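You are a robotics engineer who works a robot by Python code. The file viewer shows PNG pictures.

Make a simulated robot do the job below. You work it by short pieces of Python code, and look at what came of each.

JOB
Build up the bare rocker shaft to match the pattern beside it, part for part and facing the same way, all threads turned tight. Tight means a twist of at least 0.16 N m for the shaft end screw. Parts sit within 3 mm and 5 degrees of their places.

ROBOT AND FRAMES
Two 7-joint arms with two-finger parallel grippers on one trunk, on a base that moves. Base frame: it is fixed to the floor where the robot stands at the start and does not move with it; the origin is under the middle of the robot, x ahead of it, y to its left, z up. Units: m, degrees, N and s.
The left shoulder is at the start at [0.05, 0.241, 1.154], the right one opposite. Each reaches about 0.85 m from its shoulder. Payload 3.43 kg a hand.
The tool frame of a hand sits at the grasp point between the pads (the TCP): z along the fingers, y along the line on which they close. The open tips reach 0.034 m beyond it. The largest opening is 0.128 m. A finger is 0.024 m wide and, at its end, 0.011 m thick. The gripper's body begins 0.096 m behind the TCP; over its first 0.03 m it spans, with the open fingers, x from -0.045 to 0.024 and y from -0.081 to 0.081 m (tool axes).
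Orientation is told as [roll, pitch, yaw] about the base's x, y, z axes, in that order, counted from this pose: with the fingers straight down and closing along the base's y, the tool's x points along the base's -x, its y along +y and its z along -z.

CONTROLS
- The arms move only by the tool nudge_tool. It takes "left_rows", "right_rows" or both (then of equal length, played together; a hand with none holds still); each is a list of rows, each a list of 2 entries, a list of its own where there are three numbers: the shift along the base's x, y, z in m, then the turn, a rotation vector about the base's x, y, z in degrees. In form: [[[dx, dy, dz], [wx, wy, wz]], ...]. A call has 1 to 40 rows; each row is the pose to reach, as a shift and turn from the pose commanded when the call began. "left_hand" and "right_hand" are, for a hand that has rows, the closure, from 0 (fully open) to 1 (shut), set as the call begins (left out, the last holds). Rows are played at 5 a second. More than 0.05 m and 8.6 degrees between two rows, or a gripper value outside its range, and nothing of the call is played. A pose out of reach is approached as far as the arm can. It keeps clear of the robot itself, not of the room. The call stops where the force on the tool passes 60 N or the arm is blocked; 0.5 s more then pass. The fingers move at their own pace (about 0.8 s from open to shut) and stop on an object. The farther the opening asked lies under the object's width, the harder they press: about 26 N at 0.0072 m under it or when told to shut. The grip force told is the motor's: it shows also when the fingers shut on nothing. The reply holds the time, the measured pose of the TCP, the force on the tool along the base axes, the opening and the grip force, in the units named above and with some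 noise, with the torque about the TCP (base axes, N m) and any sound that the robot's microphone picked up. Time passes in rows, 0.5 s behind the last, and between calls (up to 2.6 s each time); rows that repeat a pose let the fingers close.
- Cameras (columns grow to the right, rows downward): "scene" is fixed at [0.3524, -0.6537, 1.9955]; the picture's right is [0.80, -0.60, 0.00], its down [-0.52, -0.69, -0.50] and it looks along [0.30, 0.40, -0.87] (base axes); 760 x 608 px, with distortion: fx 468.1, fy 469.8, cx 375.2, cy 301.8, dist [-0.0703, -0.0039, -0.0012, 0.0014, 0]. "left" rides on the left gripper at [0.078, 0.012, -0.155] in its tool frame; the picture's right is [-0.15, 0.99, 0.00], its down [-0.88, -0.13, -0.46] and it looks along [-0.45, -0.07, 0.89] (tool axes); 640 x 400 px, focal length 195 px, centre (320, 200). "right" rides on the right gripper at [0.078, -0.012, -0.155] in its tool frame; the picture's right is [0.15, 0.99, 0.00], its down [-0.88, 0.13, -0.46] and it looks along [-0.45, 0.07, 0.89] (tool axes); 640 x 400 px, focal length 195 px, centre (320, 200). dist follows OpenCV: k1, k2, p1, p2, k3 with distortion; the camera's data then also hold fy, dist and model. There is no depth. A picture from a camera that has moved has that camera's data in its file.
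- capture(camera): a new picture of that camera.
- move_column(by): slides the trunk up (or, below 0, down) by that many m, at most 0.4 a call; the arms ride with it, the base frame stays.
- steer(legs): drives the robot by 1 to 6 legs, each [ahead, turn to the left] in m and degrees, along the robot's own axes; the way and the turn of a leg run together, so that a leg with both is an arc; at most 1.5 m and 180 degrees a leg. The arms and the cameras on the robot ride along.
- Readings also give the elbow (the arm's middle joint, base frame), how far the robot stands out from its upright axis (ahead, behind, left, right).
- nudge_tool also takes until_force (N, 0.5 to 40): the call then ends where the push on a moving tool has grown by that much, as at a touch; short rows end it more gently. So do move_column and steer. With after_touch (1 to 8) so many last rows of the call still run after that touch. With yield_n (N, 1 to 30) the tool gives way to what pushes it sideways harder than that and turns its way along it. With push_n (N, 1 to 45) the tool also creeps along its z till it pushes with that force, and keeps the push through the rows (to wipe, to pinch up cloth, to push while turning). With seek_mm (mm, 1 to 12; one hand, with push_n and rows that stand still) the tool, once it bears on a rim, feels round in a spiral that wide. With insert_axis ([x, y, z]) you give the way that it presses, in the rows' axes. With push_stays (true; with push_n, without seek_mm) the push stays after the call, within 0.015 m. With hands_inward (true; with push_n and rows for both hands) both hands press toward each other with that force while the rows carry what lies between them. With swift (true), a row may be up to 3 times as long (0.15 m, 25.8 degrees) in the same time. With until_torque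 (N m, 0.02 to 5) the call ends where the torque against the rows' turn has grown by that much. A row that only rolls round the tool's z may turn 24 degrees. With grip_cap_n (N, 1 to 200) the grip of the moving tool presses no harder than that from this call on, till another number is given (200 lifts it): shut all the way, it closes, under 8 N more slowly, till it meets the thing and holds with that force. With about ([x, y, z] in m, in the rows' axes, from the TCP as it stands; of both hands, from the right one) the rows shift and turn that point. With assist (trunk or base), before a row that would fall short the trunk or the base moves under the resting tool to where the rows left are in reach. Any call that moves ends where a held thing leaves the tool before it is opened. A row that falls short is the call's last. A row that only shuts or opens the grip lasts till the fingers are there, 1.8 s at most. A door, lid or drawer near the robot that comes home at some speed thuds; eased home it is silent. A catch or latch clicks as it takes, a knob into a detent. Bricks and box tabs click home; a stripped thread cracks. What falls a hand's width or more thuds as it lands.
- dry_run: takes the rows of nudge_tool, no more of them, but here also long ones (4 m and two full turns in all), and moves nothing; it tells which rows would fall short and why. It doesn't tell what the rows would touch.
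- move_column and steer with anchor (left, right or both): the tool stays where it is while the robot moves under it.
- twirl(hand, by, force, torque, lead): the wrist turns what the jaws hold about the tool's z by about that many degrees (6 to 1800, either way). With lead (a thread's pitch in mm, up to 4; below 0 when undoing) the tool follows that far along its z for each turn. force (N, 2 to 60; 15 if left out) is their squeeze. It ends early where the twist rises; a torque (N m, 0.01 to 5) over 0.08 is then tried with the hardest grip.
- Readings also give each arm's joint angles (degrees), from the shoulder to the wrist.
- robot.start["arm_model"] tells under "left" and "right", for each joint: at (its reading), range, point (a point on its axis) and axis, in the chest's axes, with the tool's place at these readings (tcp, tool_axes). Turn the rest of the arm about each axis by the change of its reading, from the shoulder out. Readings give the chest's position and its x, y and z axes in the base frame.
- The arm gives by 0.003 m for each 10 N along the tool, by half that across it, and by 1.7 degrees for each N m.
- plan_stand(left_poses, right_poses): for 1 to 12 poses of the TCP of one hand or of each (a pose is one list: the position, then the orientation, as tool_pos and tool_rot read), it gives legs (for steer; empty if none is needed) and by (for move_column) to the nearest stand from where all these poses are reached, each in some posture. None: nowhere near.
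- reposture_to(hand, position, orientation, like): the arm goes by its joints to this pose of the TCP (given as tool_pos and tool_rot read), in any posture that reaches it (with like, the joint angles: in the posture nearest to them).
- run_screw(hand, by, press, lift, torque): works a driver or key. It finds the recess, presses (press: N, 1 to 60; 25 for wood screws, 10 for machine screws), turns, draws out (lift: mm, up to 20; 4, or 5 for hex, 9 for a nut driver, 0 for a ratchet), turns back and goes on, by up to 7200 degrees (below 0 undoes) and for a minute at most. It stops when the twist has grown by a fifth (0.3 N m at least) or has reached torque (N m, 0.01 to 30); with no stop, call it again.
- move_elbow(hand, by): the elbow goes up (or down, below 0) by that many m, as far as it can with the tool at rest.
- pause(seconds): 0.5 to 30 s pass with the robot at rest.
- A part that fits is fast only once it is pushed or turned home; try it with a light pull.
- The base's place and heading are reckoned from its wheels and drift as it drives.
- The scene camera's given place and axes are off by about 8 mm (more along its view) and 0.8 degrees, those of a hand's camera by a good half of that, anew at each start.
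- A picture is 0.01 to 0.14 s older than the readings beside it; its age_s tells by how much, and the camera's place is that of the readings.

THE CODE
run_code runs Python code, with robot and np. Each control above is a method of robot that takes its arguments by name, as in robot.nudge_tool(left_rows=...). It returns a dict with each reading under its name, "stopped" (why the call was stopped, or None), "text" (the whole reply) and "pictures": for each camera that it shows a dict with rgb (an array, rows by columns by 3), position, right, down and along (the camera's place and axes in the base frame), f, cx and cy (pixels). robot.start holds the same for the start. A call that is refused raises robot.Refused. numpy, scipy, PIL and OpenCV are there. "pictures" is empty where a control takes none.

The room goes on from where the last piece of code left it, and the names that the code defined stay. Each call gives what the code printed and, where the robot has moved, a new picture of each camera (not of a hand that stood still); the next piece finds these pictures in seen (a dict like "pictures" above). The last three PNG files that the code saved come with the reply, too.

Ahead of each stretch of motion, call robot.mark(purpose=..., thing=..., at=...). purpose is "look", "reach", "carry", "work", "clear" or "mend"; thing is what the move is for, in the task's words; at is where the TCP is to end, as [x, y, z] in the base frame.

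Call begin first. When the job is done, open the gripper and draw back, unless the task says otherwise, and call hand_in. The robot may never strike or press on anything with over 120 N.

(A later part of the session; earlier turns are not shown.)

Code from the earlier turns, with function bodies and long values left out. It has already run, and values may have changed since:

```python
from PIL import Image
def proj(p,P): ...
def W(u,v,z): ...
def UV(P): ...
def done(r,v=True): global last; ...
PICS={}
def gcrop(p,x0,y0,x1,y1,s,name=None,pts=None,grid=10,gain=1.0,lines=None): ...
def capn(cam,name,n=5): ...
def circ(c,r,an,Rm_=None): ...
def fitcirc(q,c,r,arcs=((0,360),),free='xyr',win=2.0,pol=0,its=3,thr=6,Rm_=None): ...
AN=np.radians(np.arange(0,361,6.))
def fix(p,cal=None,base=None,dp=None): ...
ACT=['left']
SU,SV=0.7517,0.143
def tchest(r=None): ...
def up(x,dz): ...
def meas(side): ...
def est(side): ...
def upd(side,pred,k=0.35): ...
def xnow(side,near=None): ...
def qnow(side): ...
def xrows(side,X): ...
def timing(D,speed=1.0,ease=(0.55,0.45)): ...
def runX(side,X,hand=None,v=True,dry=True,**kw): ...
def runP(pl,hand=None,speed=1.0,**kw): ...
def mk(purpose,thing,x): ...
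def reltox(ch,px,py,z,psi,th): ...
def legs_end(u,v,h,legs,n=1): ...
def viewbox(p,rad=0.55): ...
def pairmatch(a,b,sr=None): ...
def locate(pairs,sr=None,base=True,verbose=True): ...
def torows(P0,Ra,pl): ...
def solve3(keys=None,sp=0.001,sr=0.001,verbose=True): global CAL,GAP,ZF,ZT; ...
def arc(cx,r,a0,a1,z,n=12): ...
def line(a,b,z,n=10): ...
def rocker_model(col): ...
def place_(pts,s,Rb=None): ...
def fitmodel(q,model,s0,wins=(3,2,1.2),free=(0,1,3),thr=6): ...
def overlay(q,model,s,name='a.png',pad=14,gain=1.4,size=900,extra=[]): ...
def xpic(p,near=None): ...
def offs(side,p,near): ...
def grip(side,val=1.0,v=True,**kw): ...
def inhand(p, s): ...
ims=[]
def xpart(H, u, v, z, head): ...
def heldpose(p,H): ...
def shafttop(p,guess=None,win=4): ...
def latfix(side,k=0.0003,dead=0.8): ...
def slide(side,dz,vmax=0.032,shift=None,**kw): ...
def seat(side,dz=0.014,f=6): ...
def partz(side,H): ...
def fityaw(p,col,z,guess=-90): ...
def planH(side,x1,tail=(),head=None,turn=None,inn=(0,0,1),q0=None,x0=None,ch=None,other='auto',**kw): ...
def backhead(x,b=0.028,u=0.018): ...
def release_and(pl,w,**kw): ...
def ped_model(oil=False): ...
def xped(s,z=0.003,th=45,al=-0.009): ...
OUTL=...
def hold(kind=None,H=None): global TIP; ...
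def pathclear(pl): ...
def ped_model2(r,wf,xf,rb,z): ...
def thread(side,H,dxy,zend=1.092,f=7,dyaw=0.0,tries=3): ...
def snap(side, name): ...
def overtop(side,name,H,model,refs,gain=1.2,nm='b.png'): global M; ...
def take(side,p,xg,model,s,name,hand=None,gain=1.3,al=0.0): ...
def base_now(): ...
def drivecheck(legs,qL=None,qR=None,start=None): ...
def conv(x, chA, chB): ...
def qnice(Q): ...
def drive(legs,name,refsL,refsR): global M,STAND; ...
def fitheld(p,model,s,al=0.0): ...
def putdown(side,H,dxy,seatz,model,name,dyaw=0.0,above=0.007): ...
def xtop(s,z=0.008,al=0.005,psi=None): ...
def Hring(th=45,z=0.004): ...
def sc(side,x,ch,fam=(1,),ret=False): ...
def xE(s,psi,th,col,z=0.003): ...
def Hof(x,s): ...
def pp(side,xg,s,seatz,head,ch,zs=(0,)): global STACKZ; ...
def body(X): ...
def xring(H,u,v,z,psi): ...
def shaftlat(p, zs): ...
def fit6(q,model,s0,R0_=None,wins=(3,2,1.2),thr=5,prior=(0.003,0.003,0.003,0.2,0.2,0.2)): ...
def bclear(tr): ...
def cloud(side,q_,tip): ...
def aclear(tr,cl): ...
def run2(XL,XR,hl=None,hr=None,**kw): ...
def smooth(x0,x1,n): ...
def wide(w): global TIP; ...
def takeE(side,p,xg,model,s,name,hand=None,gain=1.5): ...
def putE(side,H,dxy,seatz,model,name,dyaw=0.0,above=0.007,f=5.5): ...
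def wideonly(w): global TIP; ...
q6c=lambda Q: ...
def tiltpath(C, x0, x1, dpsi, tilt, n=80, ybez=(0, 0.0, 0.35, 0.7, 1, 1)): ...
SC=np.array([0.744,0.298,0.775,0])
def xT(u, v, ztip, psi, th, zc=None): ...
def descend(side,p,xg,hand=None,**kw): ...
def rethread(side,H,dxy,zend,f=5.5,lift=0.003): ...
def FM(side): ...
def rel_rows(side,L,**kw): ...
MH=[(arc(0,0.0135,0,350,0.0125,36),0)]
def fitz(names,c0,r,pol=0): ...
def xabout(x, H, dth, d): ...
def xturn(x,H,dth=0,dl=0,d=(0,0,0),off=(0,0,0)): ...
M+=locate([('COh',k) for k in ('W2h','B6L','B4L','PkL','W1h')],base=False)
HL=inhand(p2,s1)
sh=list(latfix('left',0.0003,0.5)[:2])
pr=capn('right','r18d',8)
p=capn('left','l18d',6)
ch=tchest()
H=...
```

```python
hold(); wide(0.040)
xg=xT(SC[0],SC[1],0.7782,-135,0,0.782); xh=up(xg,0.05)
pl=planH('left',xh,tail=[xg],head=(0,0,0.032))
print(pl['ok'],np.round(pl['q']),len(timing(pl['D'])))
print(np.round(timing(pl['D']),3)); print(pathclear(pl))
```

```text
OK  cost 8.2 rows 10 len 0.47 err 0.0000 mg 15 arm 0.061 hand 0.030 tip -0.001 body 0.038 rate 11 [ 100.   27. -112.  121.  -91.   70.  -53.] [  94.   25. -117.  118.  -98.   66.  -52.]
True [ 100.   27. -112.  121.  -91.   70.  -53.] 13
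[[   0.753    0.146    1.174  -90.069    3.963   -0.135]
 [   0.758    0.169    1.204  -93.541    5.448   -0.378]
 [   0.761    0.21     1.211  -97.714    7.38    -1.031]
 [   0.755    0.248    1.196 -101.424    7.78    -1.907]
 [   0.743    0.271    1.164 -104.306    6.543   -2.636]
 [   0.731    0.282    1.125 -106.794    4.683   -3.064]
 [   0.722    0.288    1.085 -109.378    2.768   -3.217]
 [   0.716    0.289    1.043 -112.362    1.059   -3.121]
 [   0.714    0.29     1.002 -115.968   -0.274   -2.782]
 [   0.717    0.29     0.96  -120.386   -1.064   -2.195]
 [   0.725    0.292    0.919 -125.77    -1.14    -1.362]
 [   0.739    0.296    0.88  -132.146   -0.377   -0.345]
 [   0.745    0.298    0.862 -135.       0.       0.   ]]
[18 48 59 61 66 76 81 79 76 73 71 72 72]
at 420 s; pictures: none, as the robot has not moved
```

```python
mk('reach','shaft end screw',xg)
r=release_and(pl,0.040)
p=capn('left','SCh',6); pr=capn('right','r18e',8)
M+=locate([('SCh',k) for k in ('COh','W2h','B6L','B4L','PkL','W1h')],base=False)
q=fix(p); s,e,n=fitmodel(q,MH,SC,wins=(3,2,1.5,1.2),free=(0,1)); print(s,e,n)
print(fitcirc(q,W(s[0],s[1],0.7888),0.0135,free='xyr'))
a=overlay(q,MH,s,None,pad=20,size=500,gain=1.2); b=overlay(q,[],s,None,pad=20,size=500,gain=1.2,extra=[proj(q,place_(MH[0][0],s))[:1],proj(q,place_(MH[0][0],s))]) 
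Image.fromarray(a).save('a.png')
gcrop(pr,300,40,420,110,8,'c.png')
```

```text
t 423.6 stopped: None
left [0.7439 0.2992 0.8597] [0.1, -0.1, 62.5] F [-0.4 -0.4  0.9] M [-0.03, 0.01, 0.03] w 0.0396 g 0.0 q [  99.   28. -112.  121.  -92.   71.  -53.] el [0.69 0.57 1.2 ]
base [0.3533, 0.2695, 28.0] chest z 1.1567 []
  q-pred [-1.  0.  1.  1. -0.  1.  0.]
{('SCh', 'COh'): (53, 0.15), ('SCh', 'W2h'): (11, 0.35), ('SCh', 'B6L'): (3, 0.19), ('SCh', 'B4L'): (25, 0.11), ('SCh', 'PkL'): (13, 0.21), ('SCh', 'W1h'): (23, 0.11)}
SCh [0.3 0.4 0.8 0.2 2.3 1.5]
BASE [ 0.0059  0.0023 -0.3092]
[0.7445 0.2985 0.7763 0.    ] 0.2 36
(array([0.6229, 0.5053, 0.7888]), np.float64(0.013305427111206384), 0.12181603544345174, 72)
at 424 s; pictures: scene, left, a.png, c.png
```

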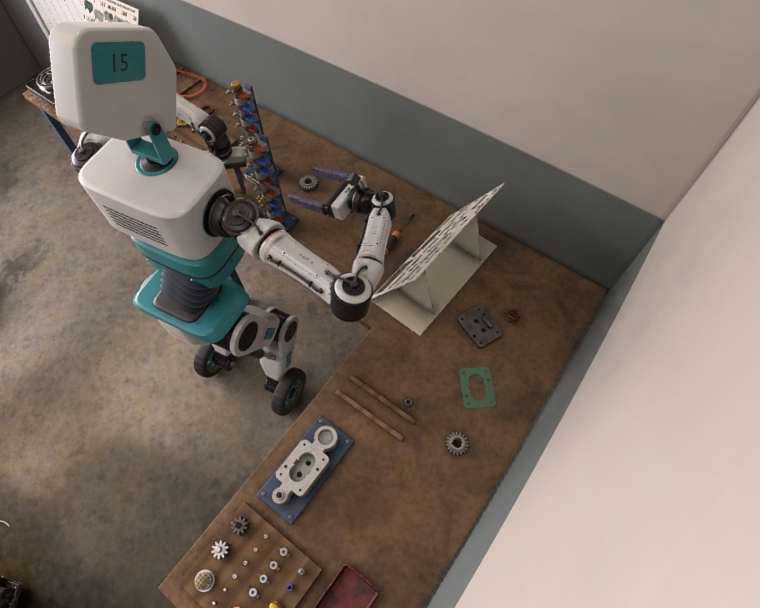

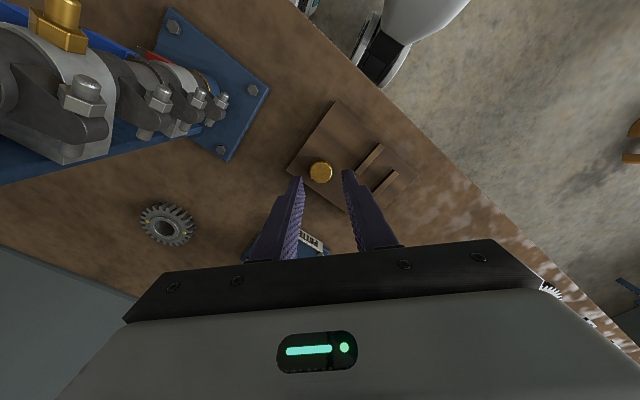

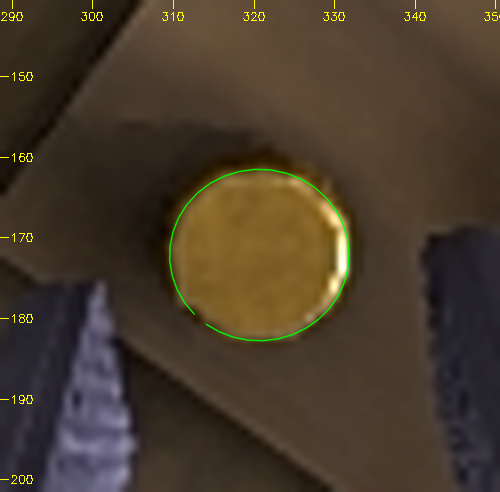

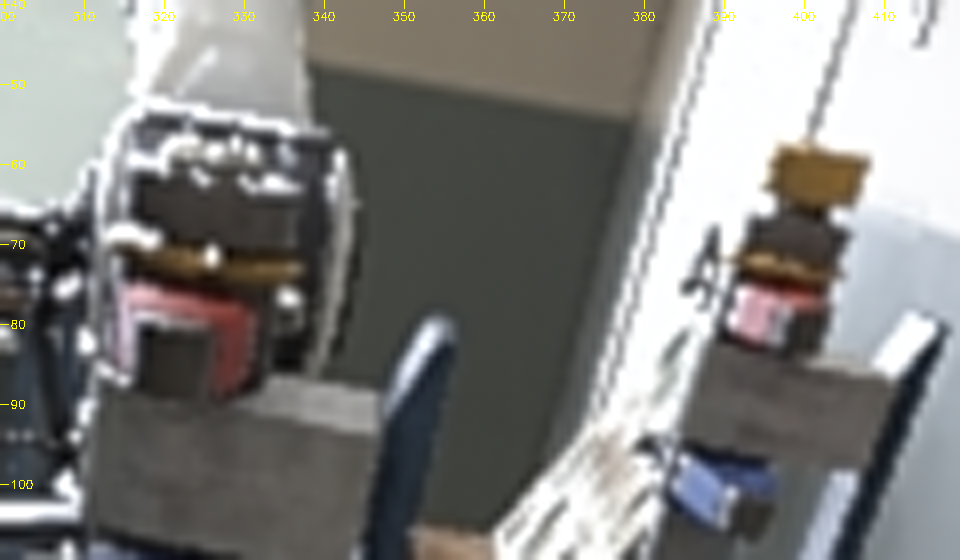

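```python
sS=s.copy()
for nm_ in ('SCh','COh','W2h','B6L','B4L','PkL','W1h'):
    q_=fix(PICS[nm_]); c=W(sS[0],sS[1],0.7888); uv=proj(q_,c[None])[0]
    if not(10<uv[0]<630 and 10<uv[1]<390): print(nm_,'out'); continue
    o=fitcirc(q_,c,0.0133,free='xyr',win=1.5); d=c-q_['position']
    print(nm_,np.round(uv),np.round(UV(o[0]),4),np.round(o[1:],4),'ray',np.round(UV(d)/-d[2],2))
ims=[]
for nm_ in ('SCh','W2h','B6L','B4L','PkL','W1h'):
    q_=fix(PICS[nm_]); c=W(sS[0],sS[1],0.7888); uv=proj(q_,c[None])[0].astype(int)
    if not(20<uv[0]<620 and 20<uv[1]<380): continue
    L=[proj(q_,circ(W(sS[0],sS[1],z),0.0133,AN)) for z in (0.7888,0.7763)]
    ims.append(np.vstack([gcrop(q_,uv[0]-18,uv[1]-18,uv[0]+18,uv[1]+18,7,lines=L,gain=1.4,grid=0),gcrop(q_,uv[0]-18,uv[1]-18,uv[0]+18,uv[1]+18,7,gain=1.4,grid=0)]))
Image.fromarray(np.hstack(ims)).save('c.png')
```

```text
Traceback (most recent call last):
  File "code238", line 4, in <module>
    if not(10<uv[0]<630 and 10<uv[1]<390): print(nm_,'out'); continue
              ~~^^^
IndexError: invalid index to scalar variable.
at 424 s; pictures: none, as the robot has not moved
```

```python
ims=[]
for nm_ in ('SCh','COh','W2h','B6L','B4L','PkL','W1h'):
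    q_=fix(PICS[nm_]); c=W(sS[0],sS[1],0.7888); uv=np.ravel(proj(q_,c))
    if not(20<uv[0]<620 and 20<uv[1]<380): print(nm_,'out'); continue
    try:
        o=fitcirc(q_,c,0.0133,free='xyr',win=1.5); d=c-q_['position']
        print(nm_,np.round(uv),np.round(UV(o[0]),4),np.round(o[1:],4),'ray',np.round(UV(d)/-d[2],2))
    except Exception as e: print(nm_,e)
    uv=uv.astype(int)
    L=[proj(q_,circ(W(sS[0],sS[1],z),0.0133,AN)) for z in (0.7888,0.7763)]
    ims.append(np.vstack([gcrop(q_,uv[0]-18,uv[1]-18,uv[0]+18,uv[1]+18,6,lines=L,gain=1.4,grid=0),gcrop(q_,uv[0]-18,uv[1]-18,uv[0]+18,uv[1]+18,6,gain=1.4,grid=0)]))
Image.fromarray(np.hstack(ims)).save('c.png')
```

```text
SCh [321. 172.] [0.7444 0.2985 0.7888] [ 0.0133  0.1124 72.    ] ray [ 0.27  0.21 -1.  ]
COh [303. 203.] [0.745  0.2978 0.7888] [ 0.0138  0.2079 64.    ] ray [ 0.37  0.26 -1.  ]
W2h [298. 221.] [0.7447 0.2992 0.7888] [ 0.0131  0.2836 54.    ] ray [ 0.41 -0.21 -1.  ]
B6L [262. 226.] [0.745  0.299  0.7888] [ 0.0135  0.194  62.    ] ray [ 0.41 -0.41 -1.  ]
B4L [448. 149.] [0.7447 0.2986 0.7888] [ 0.0134  0.1117 72.    ] ray [ 0.31 -0.52 -1.  ]
PkL [452.  75.] [0.7445 0.2985 0.7888] [ 0.0137  0.1018 71.    ] ray [ 0.68 -0.44 -1.  ]
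W1h [400. 207.] [0.7444 0.2984 0.7888] [ 0.0134  0.2148 71.    ] ray [ 0.48 -0.1  -1.  ]
at 424 s; pictures: c.png
```

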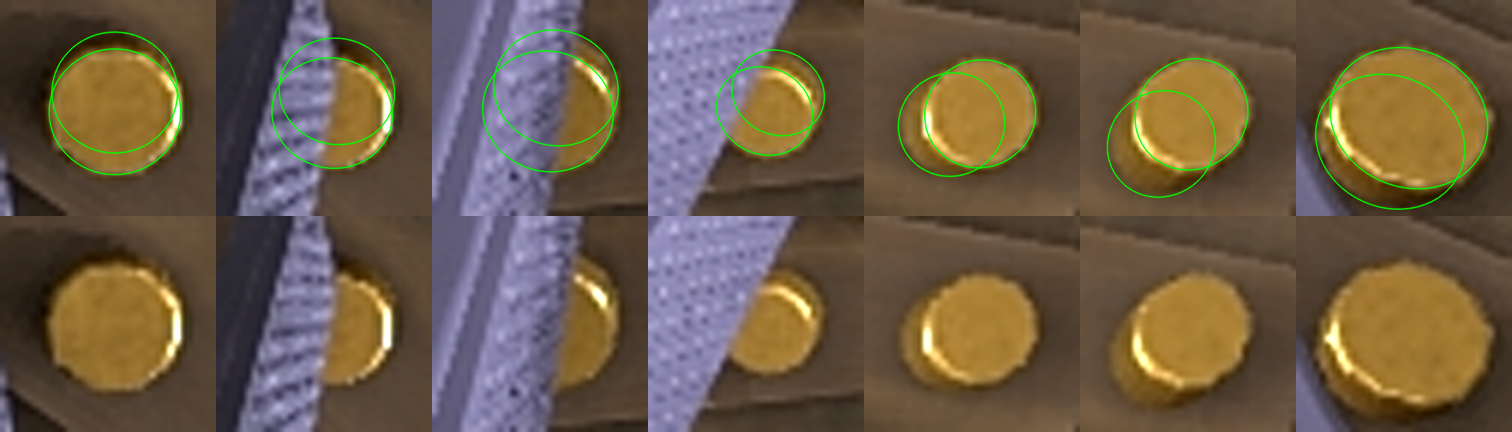

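```python
xg=xT(sS[0],sS[1],0.7782,-135,0,0.782)
d=offs('left',p,xg[3]); print(d)
descend('left',p,xg,v=True)
p2=snap('left','SCg0'); g=sS.copy(); g[:2]+=d[:2]
s1,e,n=fitmodel(fix(p2),MH,g,wins=(3,2,1.5,1.2),free=(0,1)); overlay(fix(p2),MH,s1,gain=1.3,size=600)
H_=inhand(p2,s1); print('in hand',s1,e,n,H_[0],Hof(xg,sS)[0], xnow('left'))
```

```text
[ 0.0017 -0.0007  0.0018 -0.0434  0.0226 -0.0502]
t 424.9 stopped: None
left [0.7461 0.2982 0.8141] [0.1, 0.0, 62.6] F [-0.4 -0.1 -0.6] M [0.0, -0.01, 0.0] w 0.0396 g 0.1 q [  95.   25. -116.  118.  -98.   67.  -52.] el [0.69 0.57 1.17]
base [0.3533, 0.2695, 28.0] chest z 1.1565 []
in hand [0.746  0.299  0.7763 0.    ] 0.24 35 [-0.0007  0.0007  0.0376] [0.     0.     0.0359] [   0.746     0.2979    0.8139 -134.9847   -0.0064    0.0039]
at 425 s; pictures: scene, left, a.png
```

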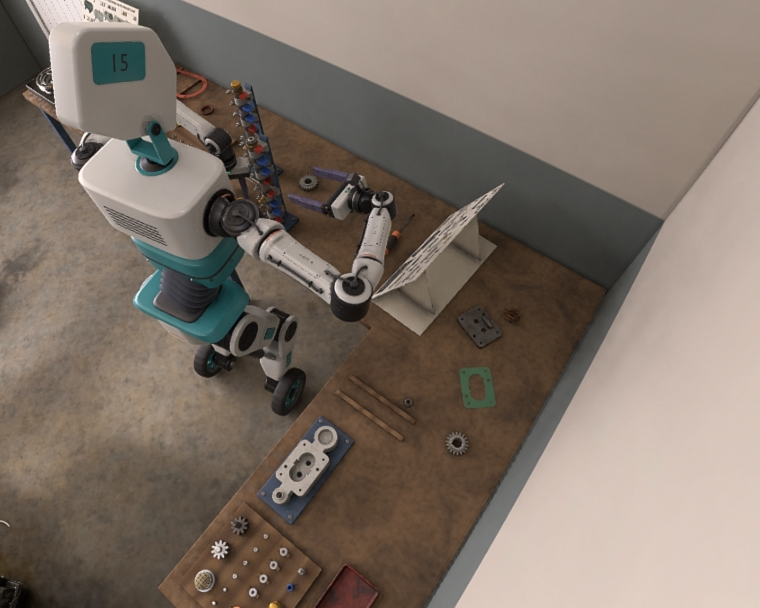

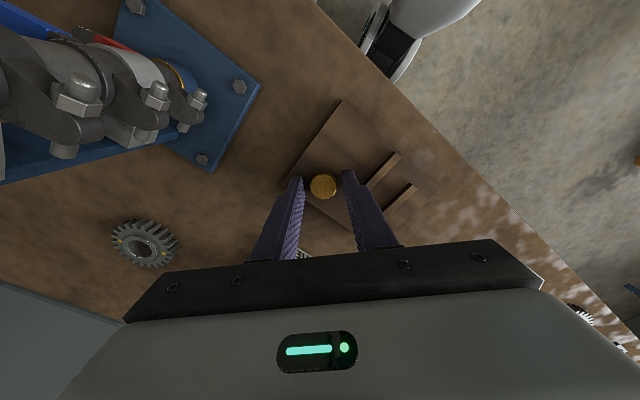

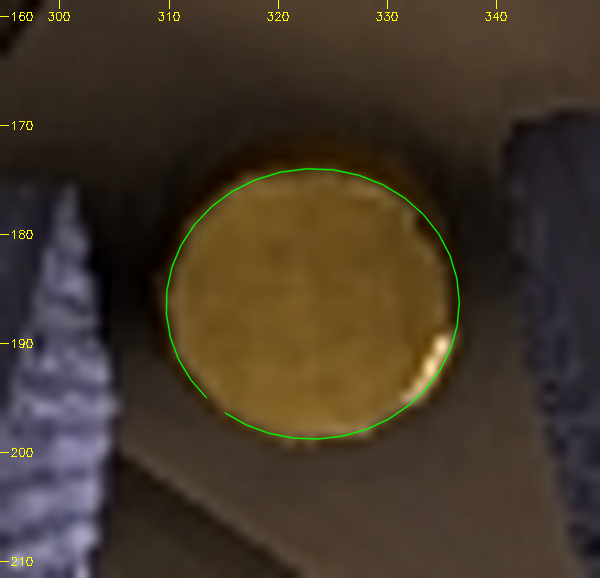

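```python
grip('left')
p2=snap('left','SCg'); g=s1.copy()
s1,e,n=fitmodel(fix(p2),MH,g,wins=(3,2,1.5,1.2),free=(0,1)); overlay(fix(p2),MH,s1,gain=1.3,size=600)
HL=inhand(p2,s1); print('in hand',s1,e,n,HL[0])
print(FM('left'))
OUTL['screw']=np.vstack([circ([0,0,0],0.0135,AN[::6]),circ([0,0,0.0125],0.0135,AN[::6]),circ([0,0,-0.015],0.005,AN[::6])])
hold('screw',HL)
xt=xring(HL,0.7515,0.1432,1.1285+0.021,-90); xs=xring(HL,0.7515,0.1432,1.129,-90)
pl=planH('left',xt,tail=[xs],head=(0,0,0.035))
print(pl['ok'],np.round(pl['q']),len(timing(pl['D'])))
print(np.round(timing(pl['D']),3)); print(pathclear(pl))
```

```text
t 425.6 stopped: None
left [0.7461 0.2983 0.8139] [0.1, 0.0, 62.6] F [-0.5 -0.5  0. ] M [0.02, 0.01, -0.01] w 0.026 g 26.0 q [  95.   25. -116.  118.  -98.   67.  -52.] el [0.69 0.57 1.17]
base [0.3533, 0.2695, 28.0] chest z 1.1565 []
in hand [0.7466 0.2986 0.7763 0.    ] 0.3 34 [-0.0008 -0.0002  0.0374]
(array([-0.47, -0.48,  0.  ]), array([ 0.022,  0.004, -0.01 ]))
OK  cost 8.9 rows 11 len 0.48 err 0.0000 mg 14 arm 0.061 hand 0.035 tip -0.001 body 0.026 rate 10 [135.   0. -90.  81. -46.  97. -17.] [133.   1. -91.  84. -47.  94. -16.]
True [135.   0. -90.  81. -46.  97. -17.] 13
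[[   0.746    0.298    0.838 -134.943   -0.024    0.043]
 [   0.741    0.3      0.881 -135.694   -2.594   -0.767]
 [   0.736    0.305    0.923 -136.026   -6.135   -2.165]
 [   0.736    0.309    0.967 -133.473   -8.455   -3.413]
 [   0.74     0.311    1.01  -128.37    -9.47    -4.358]
 [   0.746    0.307    1.052 -121.454   -9.316   -4.916]
 [   0.753    0.298    1.093 -113.889   -8.259   -5.028]
 [   0.759    0.281    1.13  -106.433   -6.622   -4.717]
 [   0.763    0.256    1.166  -99.66    -4.644   -3.982]
 [   0.763    0.224    1.195  -94.564   -2.705   -2.886]
 [   0.76     0.186    1.214  -91.5     -1.069   -1.5  ]
 [   0.753    0.147    1.206  -90.475   -0.122   -0.086]
 [   0.751    0.142    1.187  -90.      -0.07     0.086]]
[ 25  68 106 104 100  94  88  83  64  43  37  24   6]
at 426 s; pictures: scene, left, a.png
```

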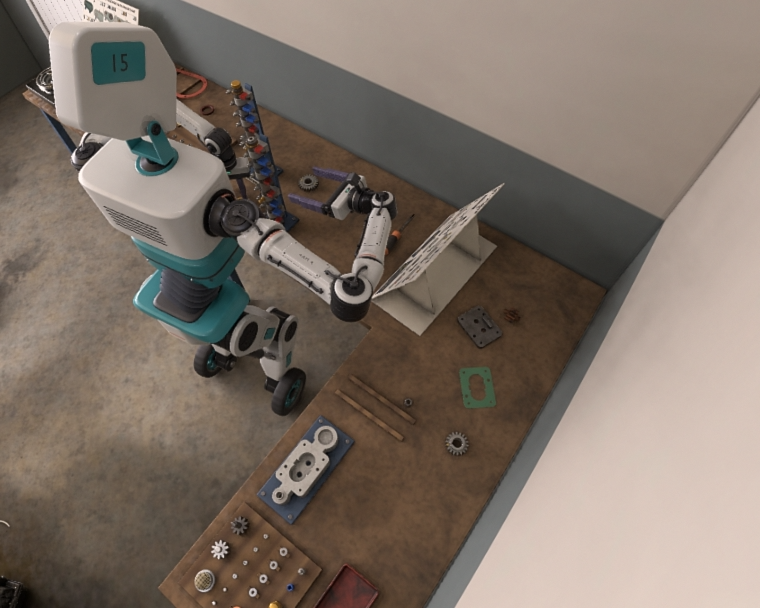

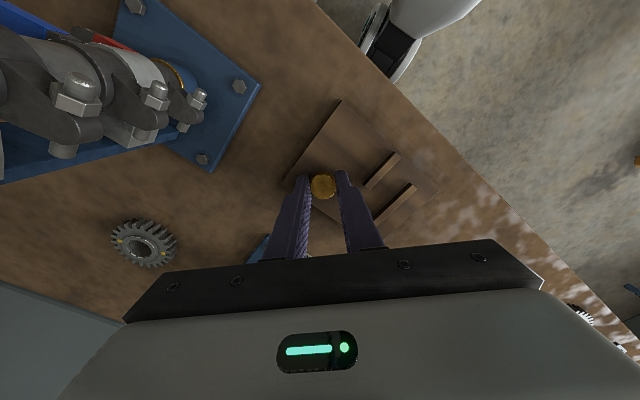

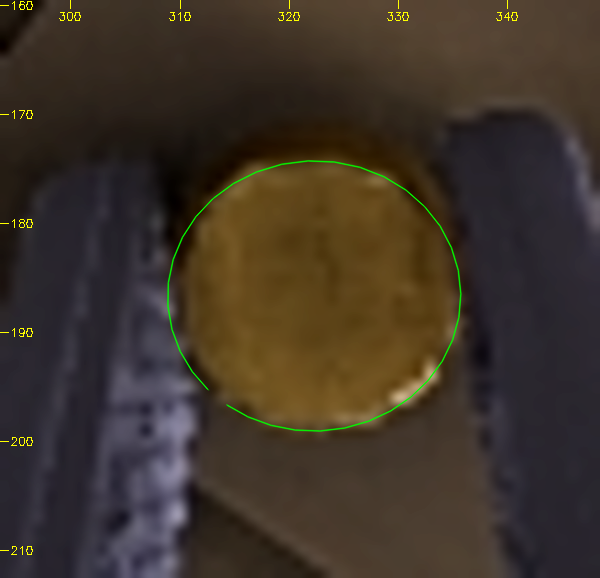

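```python
mk('carry','shaft end screw',xs)
X=timing(pl['D']); x0=xnow('left',X[0,3])
X=np.vstack([up(x0,0.008),up(x0,0.028),X[1:]])
r=runX('left',X); print('q-pred',np.round(qnow('left')-pl['q']))
p,s0,s1=overtop('left','SCt',HL,MH,['COt','W2t','B2t','BLt','RLt','B3t'],gain=1.3)
print(partz('left',HL))
pr=capn('right','r19a',10)
Image.fromarray(np.hstack([gcrop(pr,302,18,352,78,12),gcrop(p,298,150,348,210,12,gain=1.3)])).save('c.png')
```

```text
t 428.9 stopped: None
left [0.7527 0.1402 1.1857] [-0.1, 0.3, 107.2] F [0.3 0.3 0. ] M [-0.01, -0.01, 0.03] w 0.026 g 25.7 q [134.  -0. -90.  81. -46.  96. -17.] el [0.65 0.42 1.37]
base [0.3533, 0.2696, 28.0] chest z 1.1574 []
q-pred [-1. -0.  0.  0. -1. -0. -0.]
{('SCt', 'COt'): (242, 0.08), ('SCt', 'W2t'): (223, 0.09), ('SCt', 'B2t'): (100, 0.18), ('SCt', 'BLt'): (60, 0.14), ('SCt', 'RLt'): (61, 0.17), ('SCt', 'B3t'): (178, 0.12)}
SCt [-0.7  0.5 -0.8 -0.2 -0.6  1.3]
BASE [ 0.0059  0.0023 -0.3092]
part [ 0.7522  0.1417  1.1485 44.7183] refit [ 0.7518  0.1408  1.1485 61.4016] 0.28 33
[ 0.752   0.1424  1.1493 44.7877]
at 429 s; pictures: scene, left, b.png, c.png
```

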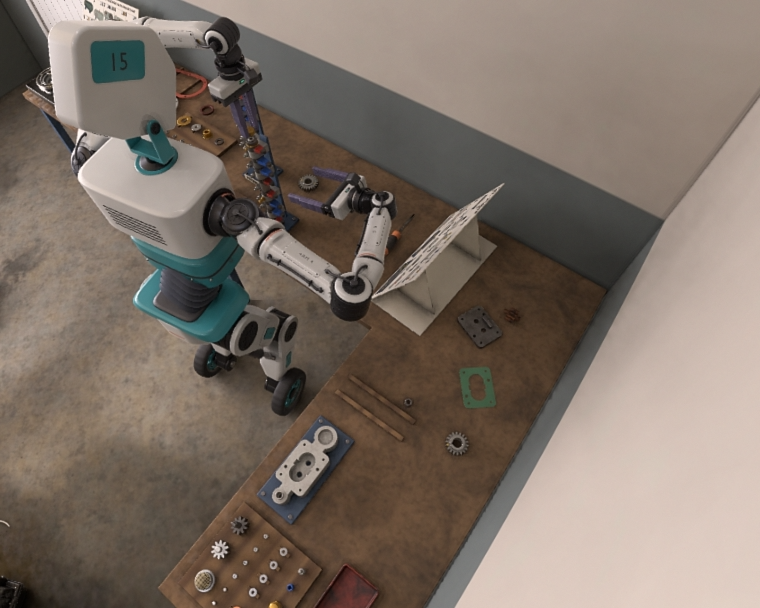

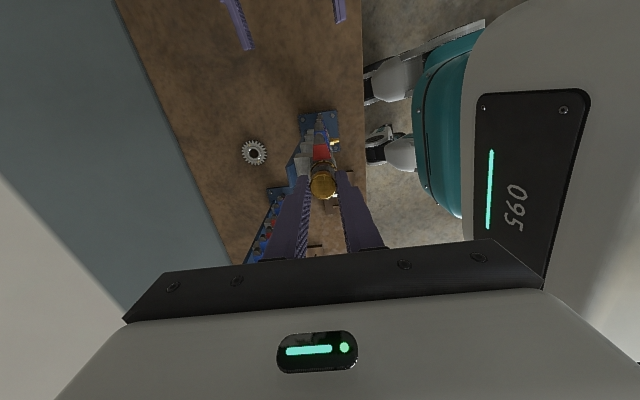

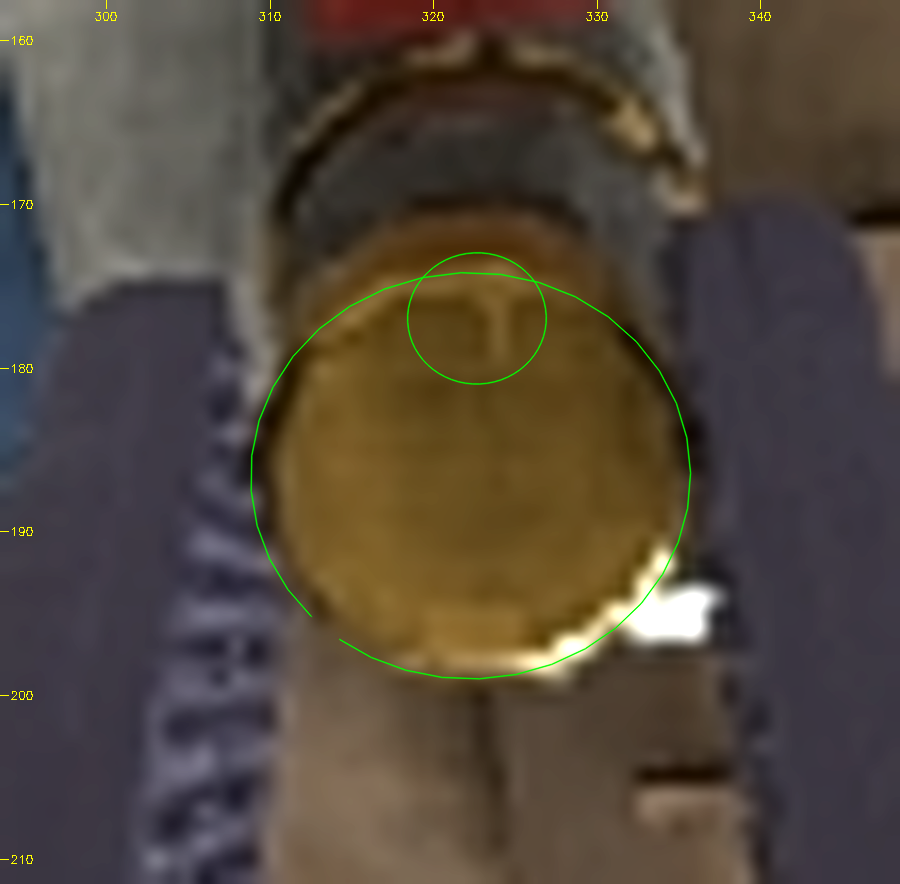

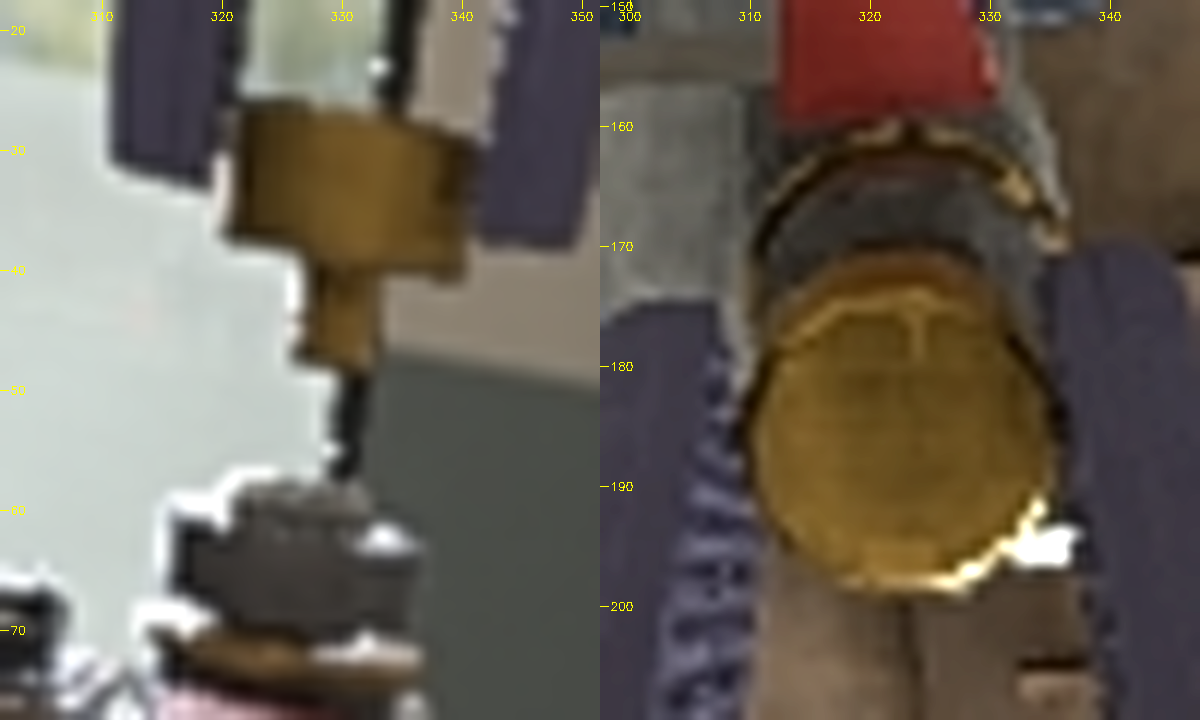

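```python
p=PICS['SCt'];q=fix(p); qr=fix(pr)
for rr,z,arcs,pol in ((0.017,1.116,((215,355),),0),(0.015,1.116,((215,355),),1),(0.015,1.1245,((215,355),),0)):
    o=fitcirc(q,W(0.7512,0.1435,z),rr,arcs=arcs,free='xy',win=1.3,pol=pol,thr=3); print('stack',rr,z,np.round(UV(o[0]),4),np.round(o[1:],4))
for rr in (0.0125,0.0133):
    o=fitcirc(q,W(0.7518,0.1412,1.161),rr,free='xyr',win=1.3); print('head',np.round(UV(o[0]),4),np.round(o[1:],4))
su,sv=0.7512,0.1435
L=[proj(q,circ(W(su,sv,z),r_,AN)) for r_,z in ((0.017,1.116),(0.015,1.116),(0.015,1.1245))]+[proj(q,circ(W(0.7518,0.1412,z),0.0133,AN)) for z in (1.161,1.149)]
a=np.hstack([gcrop(p,304,156,342,202,14,lines=L,gain=1.5),gcrop(p,304,156,342,202,14,gain=1.5)])
Image.fromarray(a).save('c.png')
L=[proj(qr,circ(W(SU,SV,z),r_,AN)) for r_,z in ((0.007,1.1285),(0.015,1.116),(0.015,1.1245),(0.0133,1.149),(0.0133,1.161),(0.0045,1.1395))]
Image.fromarray(np.hstack([gcrop(pr,310,22,346,76,15,lines=L,gain=1.3),gcrop(pr,310,22,346,76,15,gain=1.3)])).save('b.png')
```

```text
stack 0.017 1.116 [0.751  0.1449 1.116 ] [ 0.017   0.1091 24.    ]
stack 0.015 1.116 [0.7519 0.1429 1.116 ] [ 0.015   0.1857 26.    ]
stack 0.015 1.1245 [0.7509 0.142  1.1245] [ 0.015   0.5031 12.    ]
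head [0.7518 0.1416 1.161 ] [ 0.0124  0.2028 63.    ]
head [0.7515 0.1408 1.161 ] [ 0.013   0.3584 63.    ]
at 429 s; pictures: c.png, b.png
```

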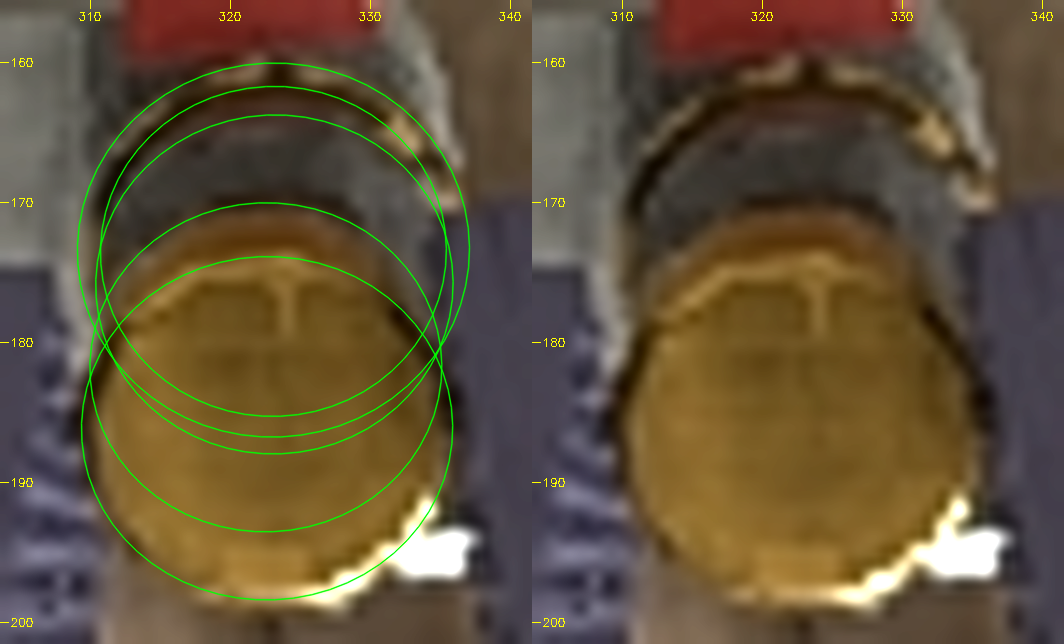

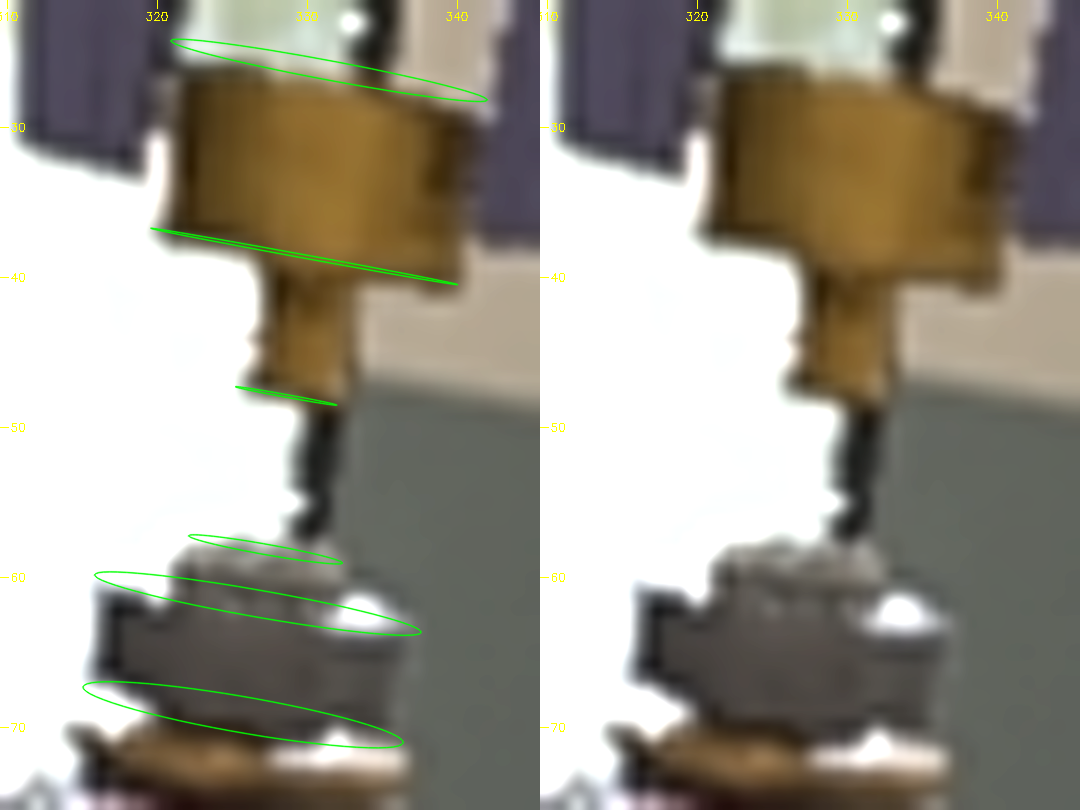

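```python
sh=[-0.0009,0.0019]
r=rel_rows('left',[sh+[-z] for z in (0.004,0.008,0.011,0.013,0.015,0.017)],until_force=4)
upd('left',None)
print(partz('left',HL),FM('left'))
pr=capn('right','r19b',10);p=capn('left','l19b',6);qr=fix(pr)
L=[proj(qr,circ(W(SU,SV,z),r_,AN)) for r_,z in ((0.007,1.1285),(0.015,1.1245),(0.0133,1.137),(0.0133,1.149))]
Image.fromarray(np.hstack([gcrop(pr,310,30,346,76,12,lines=L,gain=1.3),gcrop(pr,310,30,346,76,12,gain=1.3),gcrop(p,304,156,342,202,12,gain=1.5)])).save('c.png')
```

```text
t 430.7 stopped: stopped in row 6 (left hand): the force on the tool changed by as much as was asked; the commanded pose now lies on the row's line, as far along as the tool got
left [0.7524 0.1418 1.1729] [-0.1, 0.2, 107.7] F [ 0.4 -0.5  0.2] M [0.0, 0.02, 0.01] w 0.0258 g 25.5 q [133.   1. -90.  84. -47.  94. -16.] el [0.65 0.43 1.37]
base [0.3533, 0.2696, 28.0] chest z 1.1574 []
[ 0.7519  0.1424  1.1354 45.0719] (array([ 0.36, -0.53,  0.2 ]), array([0.006, 0.019, 0.01 ]))
at 431 s; pictures: scene, left, c.png
```

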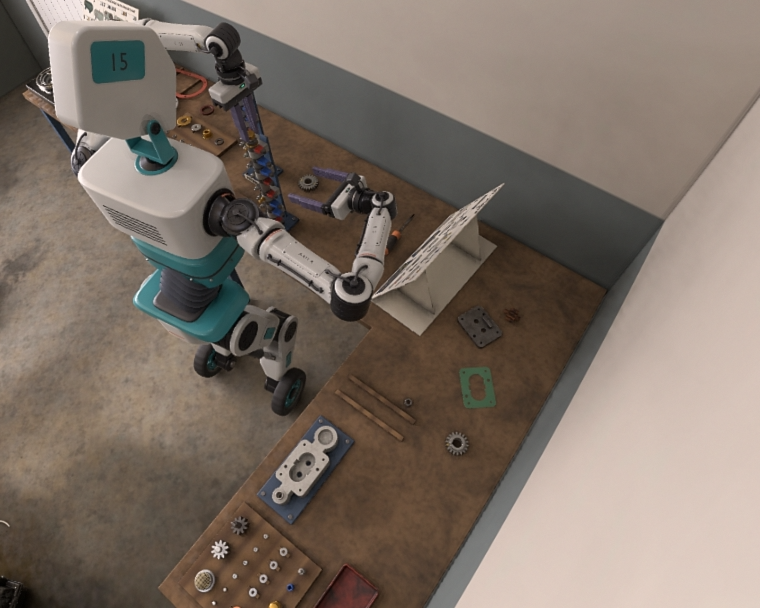

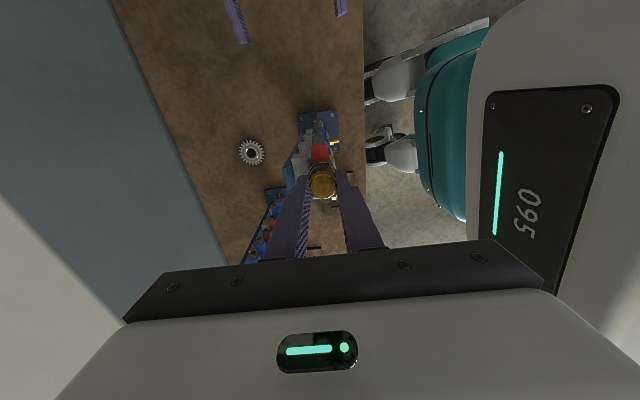

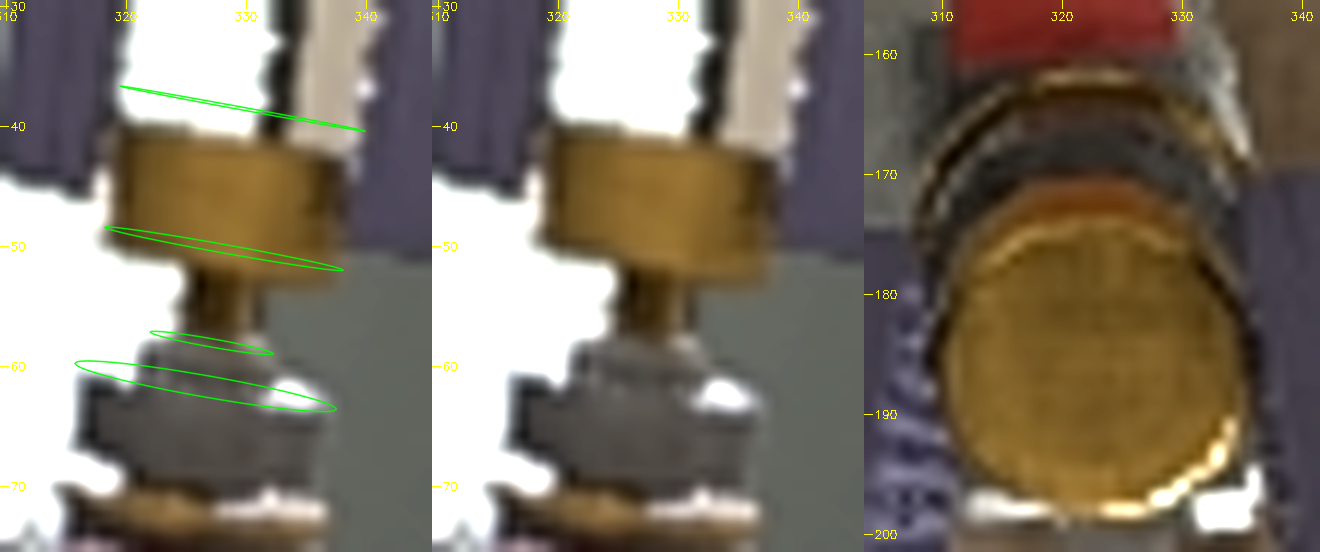

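```python
mk('work','shaft end screw',xs)
P_,R_=meas('left'); zt=R_[:,2]; print(zt)
angs=[0,10,30,52,74,96,118,135]
rows=[[[0.,0.,0.],[float(a) for a in zt*t]] for t in angs]
d=robot.dry_run(left_rows=rows); print(d['text'][:300])
ACT[:]=['left']; r=done(robot.nudge_tool(left_rows=rows,push_n=5,until_torque=0.2)); upd('left',None)
print(r['text']); print(partz('left',HL),FM('left'))
pr=capn('right','r19c',10);p=capn('left','l19c',6);qr=fix(pr)
L=[proj(qr,circ(W(SU,SV,z),r_,AN)) for r_,z in ((0.007,1.1285),(0.015,1.1245),(0.0133,1.137),(0.0133,1.149))]
Image.fromarray(np.hstack([gcrop(pr,310,30,346,76,12,lines=L,gain=1.3),gcrop(pr,310,30,346,76,12,gain=1.3),gcrop(p,304,156,342,202,12,gain=1.5)])).save('c.png')
```

```text
[ 0.0029 -0.0036 -1.    ]
every row is in reach
t 432.8 stopped: None
left [0.7509 0.1446 1.173 ] [-0.1, -0.3, -27.5] F [-0.5  1.5  5.4] M [-0.06, 0.1, 0.03] w 0.0258 g 26.4 q [ 114.   -3.  -68.   84.  -67.  111. -140.] el [0.71 0.42 1.29]
base [0.3533, 0.2696, 28.0] chest z 1.1575 []
time_s: 432.8
left_tool_pos: [0.6667, 0.3615, 1.173]
left_tool_rot: [-0.1, -0.3, -27.5]
left_contact_force: [-0.9, 1.3, 5.4]
left_moment: [-0.06, 0.1, 0.03]
left_grip_width: 0.0258
left_gripper_force: 26.4
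left_joint angles: [114.0, -2.7, -67.8, 84.0, -66.8, 111.4, -139.5]
left_elbow: [0.5454, 0.6138, 1.2914]
right_tool_pos: [0.7425, 0.1867, 1.0419]
right_tool_rot: [0.5, 78.0, -67.0]
right_contact_force: [-0.6, -0.1, -0.8]
right_moment: [-0.01, 0.0, -0.03]
right_grip_width: 0.1048
right_gripper_force: 0.0
right_joint angles: [106.2, 105.4, -116.4, 118.6, -18.9, 69.0, -93.5]
right_elbow: [0.5993, -0.2128, 1.1348]
left joints allow a turn about the tool's z of: [30.0, -340.0]
trunk travel left (down, up): [-0.329, 0.072]
robot x, y, heading: [0.3533, 0.2696, 28.0]
stands out: [0.392, 0.28, 0.296, 0.603]
chest position: [0.353, 0.2732, 1.1575]
chest axes: [[0.8835, 0.4684, 0.0003], [-0.4684, 0.8835, -0.0004], [-0.0004, 0.0002, 1.0]]
[  0.752    0.1432   1.135  -90.1144] (array([-0.47,  1.51,  5.4 ]), array([-0.027,  0.113,  0.03 ]))
at 433 s; pictures: scene, left, c.png
```

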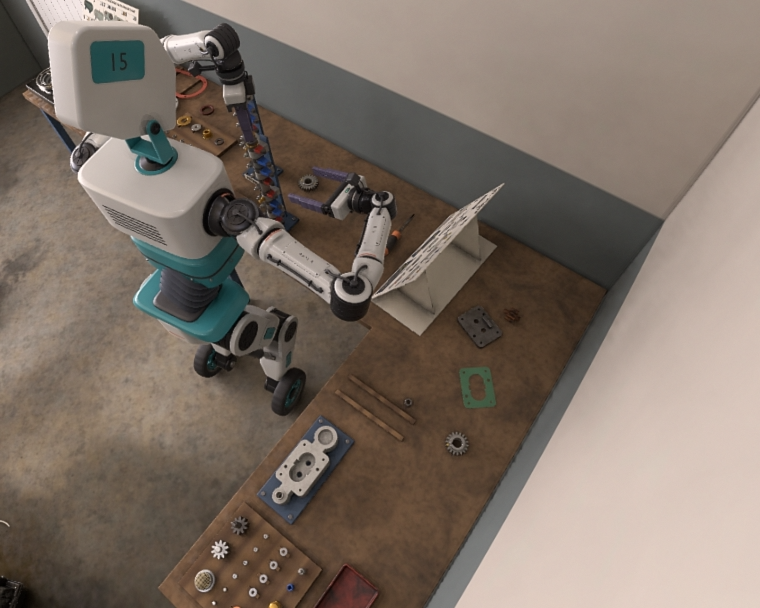

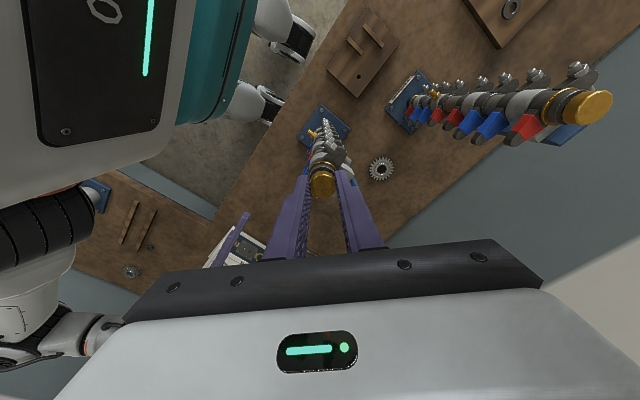

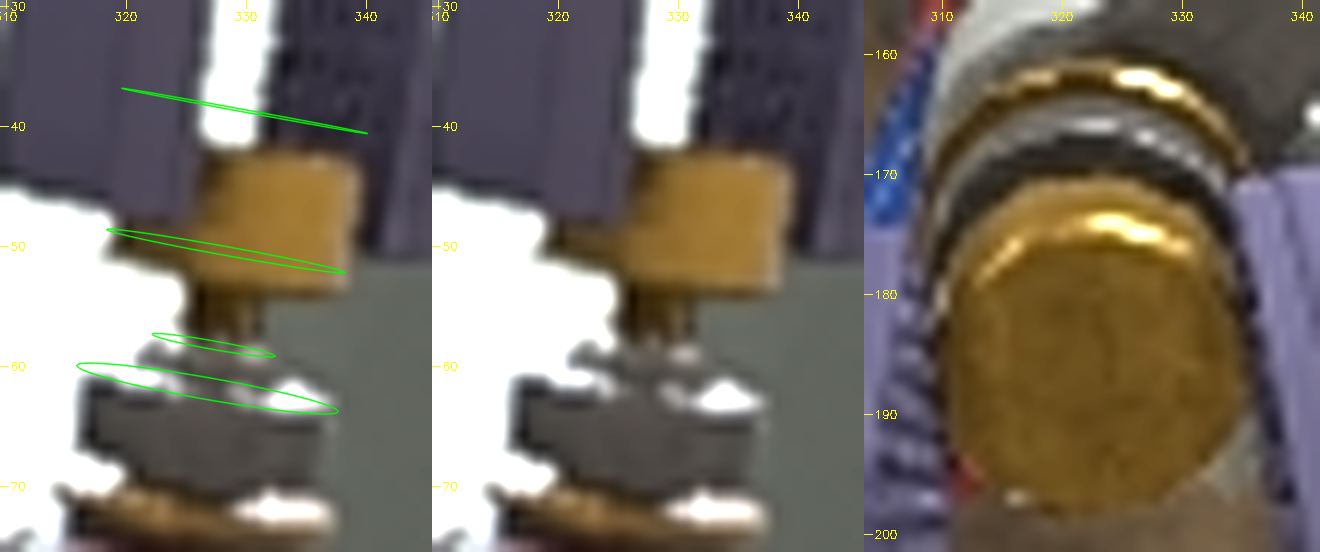

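```python
ACT[:]=['left']; r=done(robot.twirl(hand='left',by=540,force=15,torque=0.24,lead=1.5)); upd('left',None)
print(r['text']); print(partz('left',HL),FM('left'))
pr=capn('right','r19d',10);p=capn('left','l19d',6);qr=fix(pr)
L=[proj(qr,circ(W(SU,SV,z),r_,AN)) for r_,z in ((0.007,1.1285),(0.015,1.1245),(0.0133,1.137),(0.0133,1.149))]
Image.fromarray(np.hstack([gcrop(pr,310,30,346,76,12,lines=L,gain=1.3),gcrop(pr,310,30,346,76,12,gain=1.3),gcrop(p,304,156,342,202,12,gain=1.5)])).save('c.png')
```

```text
t 468.7 stopped: None
left [0.7513 0.144  1.1703] [-0.3, -0.6, -27.9] F [-0.8  0.8 -0.9] M [-0.01, -0.02, -0.01] w 0.0414 g 0.2 q [ 110.   -4.  -63.   84.  -71.  115. -138.] el [0.72 0.41 1.27]
base [0.3533, 0.2695, 28.0] chest z 1.1569 ['fingers rolled: 540.0', 'strokes: 4']
time_s: 468.7
left_tool_pos: [0.6673, 0.361, 1.1703]
left_tool_rot: [-0.3, -0.6, -27.9]
left_contact_force: [-1.0, 0.5, -0.9]
left_mean force: [0.04, -0.02, -0.01]
left_moment: [-0.01, -0.02, -0.01]
left_grip_width: 0.0414
left_gripper_force: 0.2
left_joint angles: [109.6, -4.2, -63.1, 84.5, -71.1, 115.1, -138.1]
left_elbow: [0.557, 0.609, 1.2694]
right_tool_pos: [0.7428, 0.1865, 1.0417]
right_tool_rot: [0.4, 78.1, -67.0]
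right_contact_force: [0.2, 0.2, -0.1]
right_mean force: [0.09, -0.06, -0.03]
right_moment: [0.04, 0.0, -0.01]
right_grip_width: 0.1048
right_gripper_force: 0.1
right_joint angles: [106.2, 105.4, -116.3, 118.6, -18.9, 69.0, -93.3]
right_elbow: [0.5977, -0.2124, 1.1315]
trunk travel left (down, up): [-0.329, 0.072]
robot x, y, heading: [0.3533, 0.2695, 28.0]
stands out: [0.398, 0.28, 0.296, 0.603]
chest position: [0.3526, 0.2729, 1.1569]
chest axes: [[0.8836, 0.4683, 0.0], [-0.4683, 0.8836, 0.0], [0.0, 0.0, 1.0]]
fingers rolled: 540.0
strokes: 4
[  0.7523   0.1422   1.1319 -90.5307] (array([-0.8 ,  0.78, -0.9 ]), array([-0.016, -0.016, -0.01 ]))
at 469 s; pictures: scene, left, c.png
```

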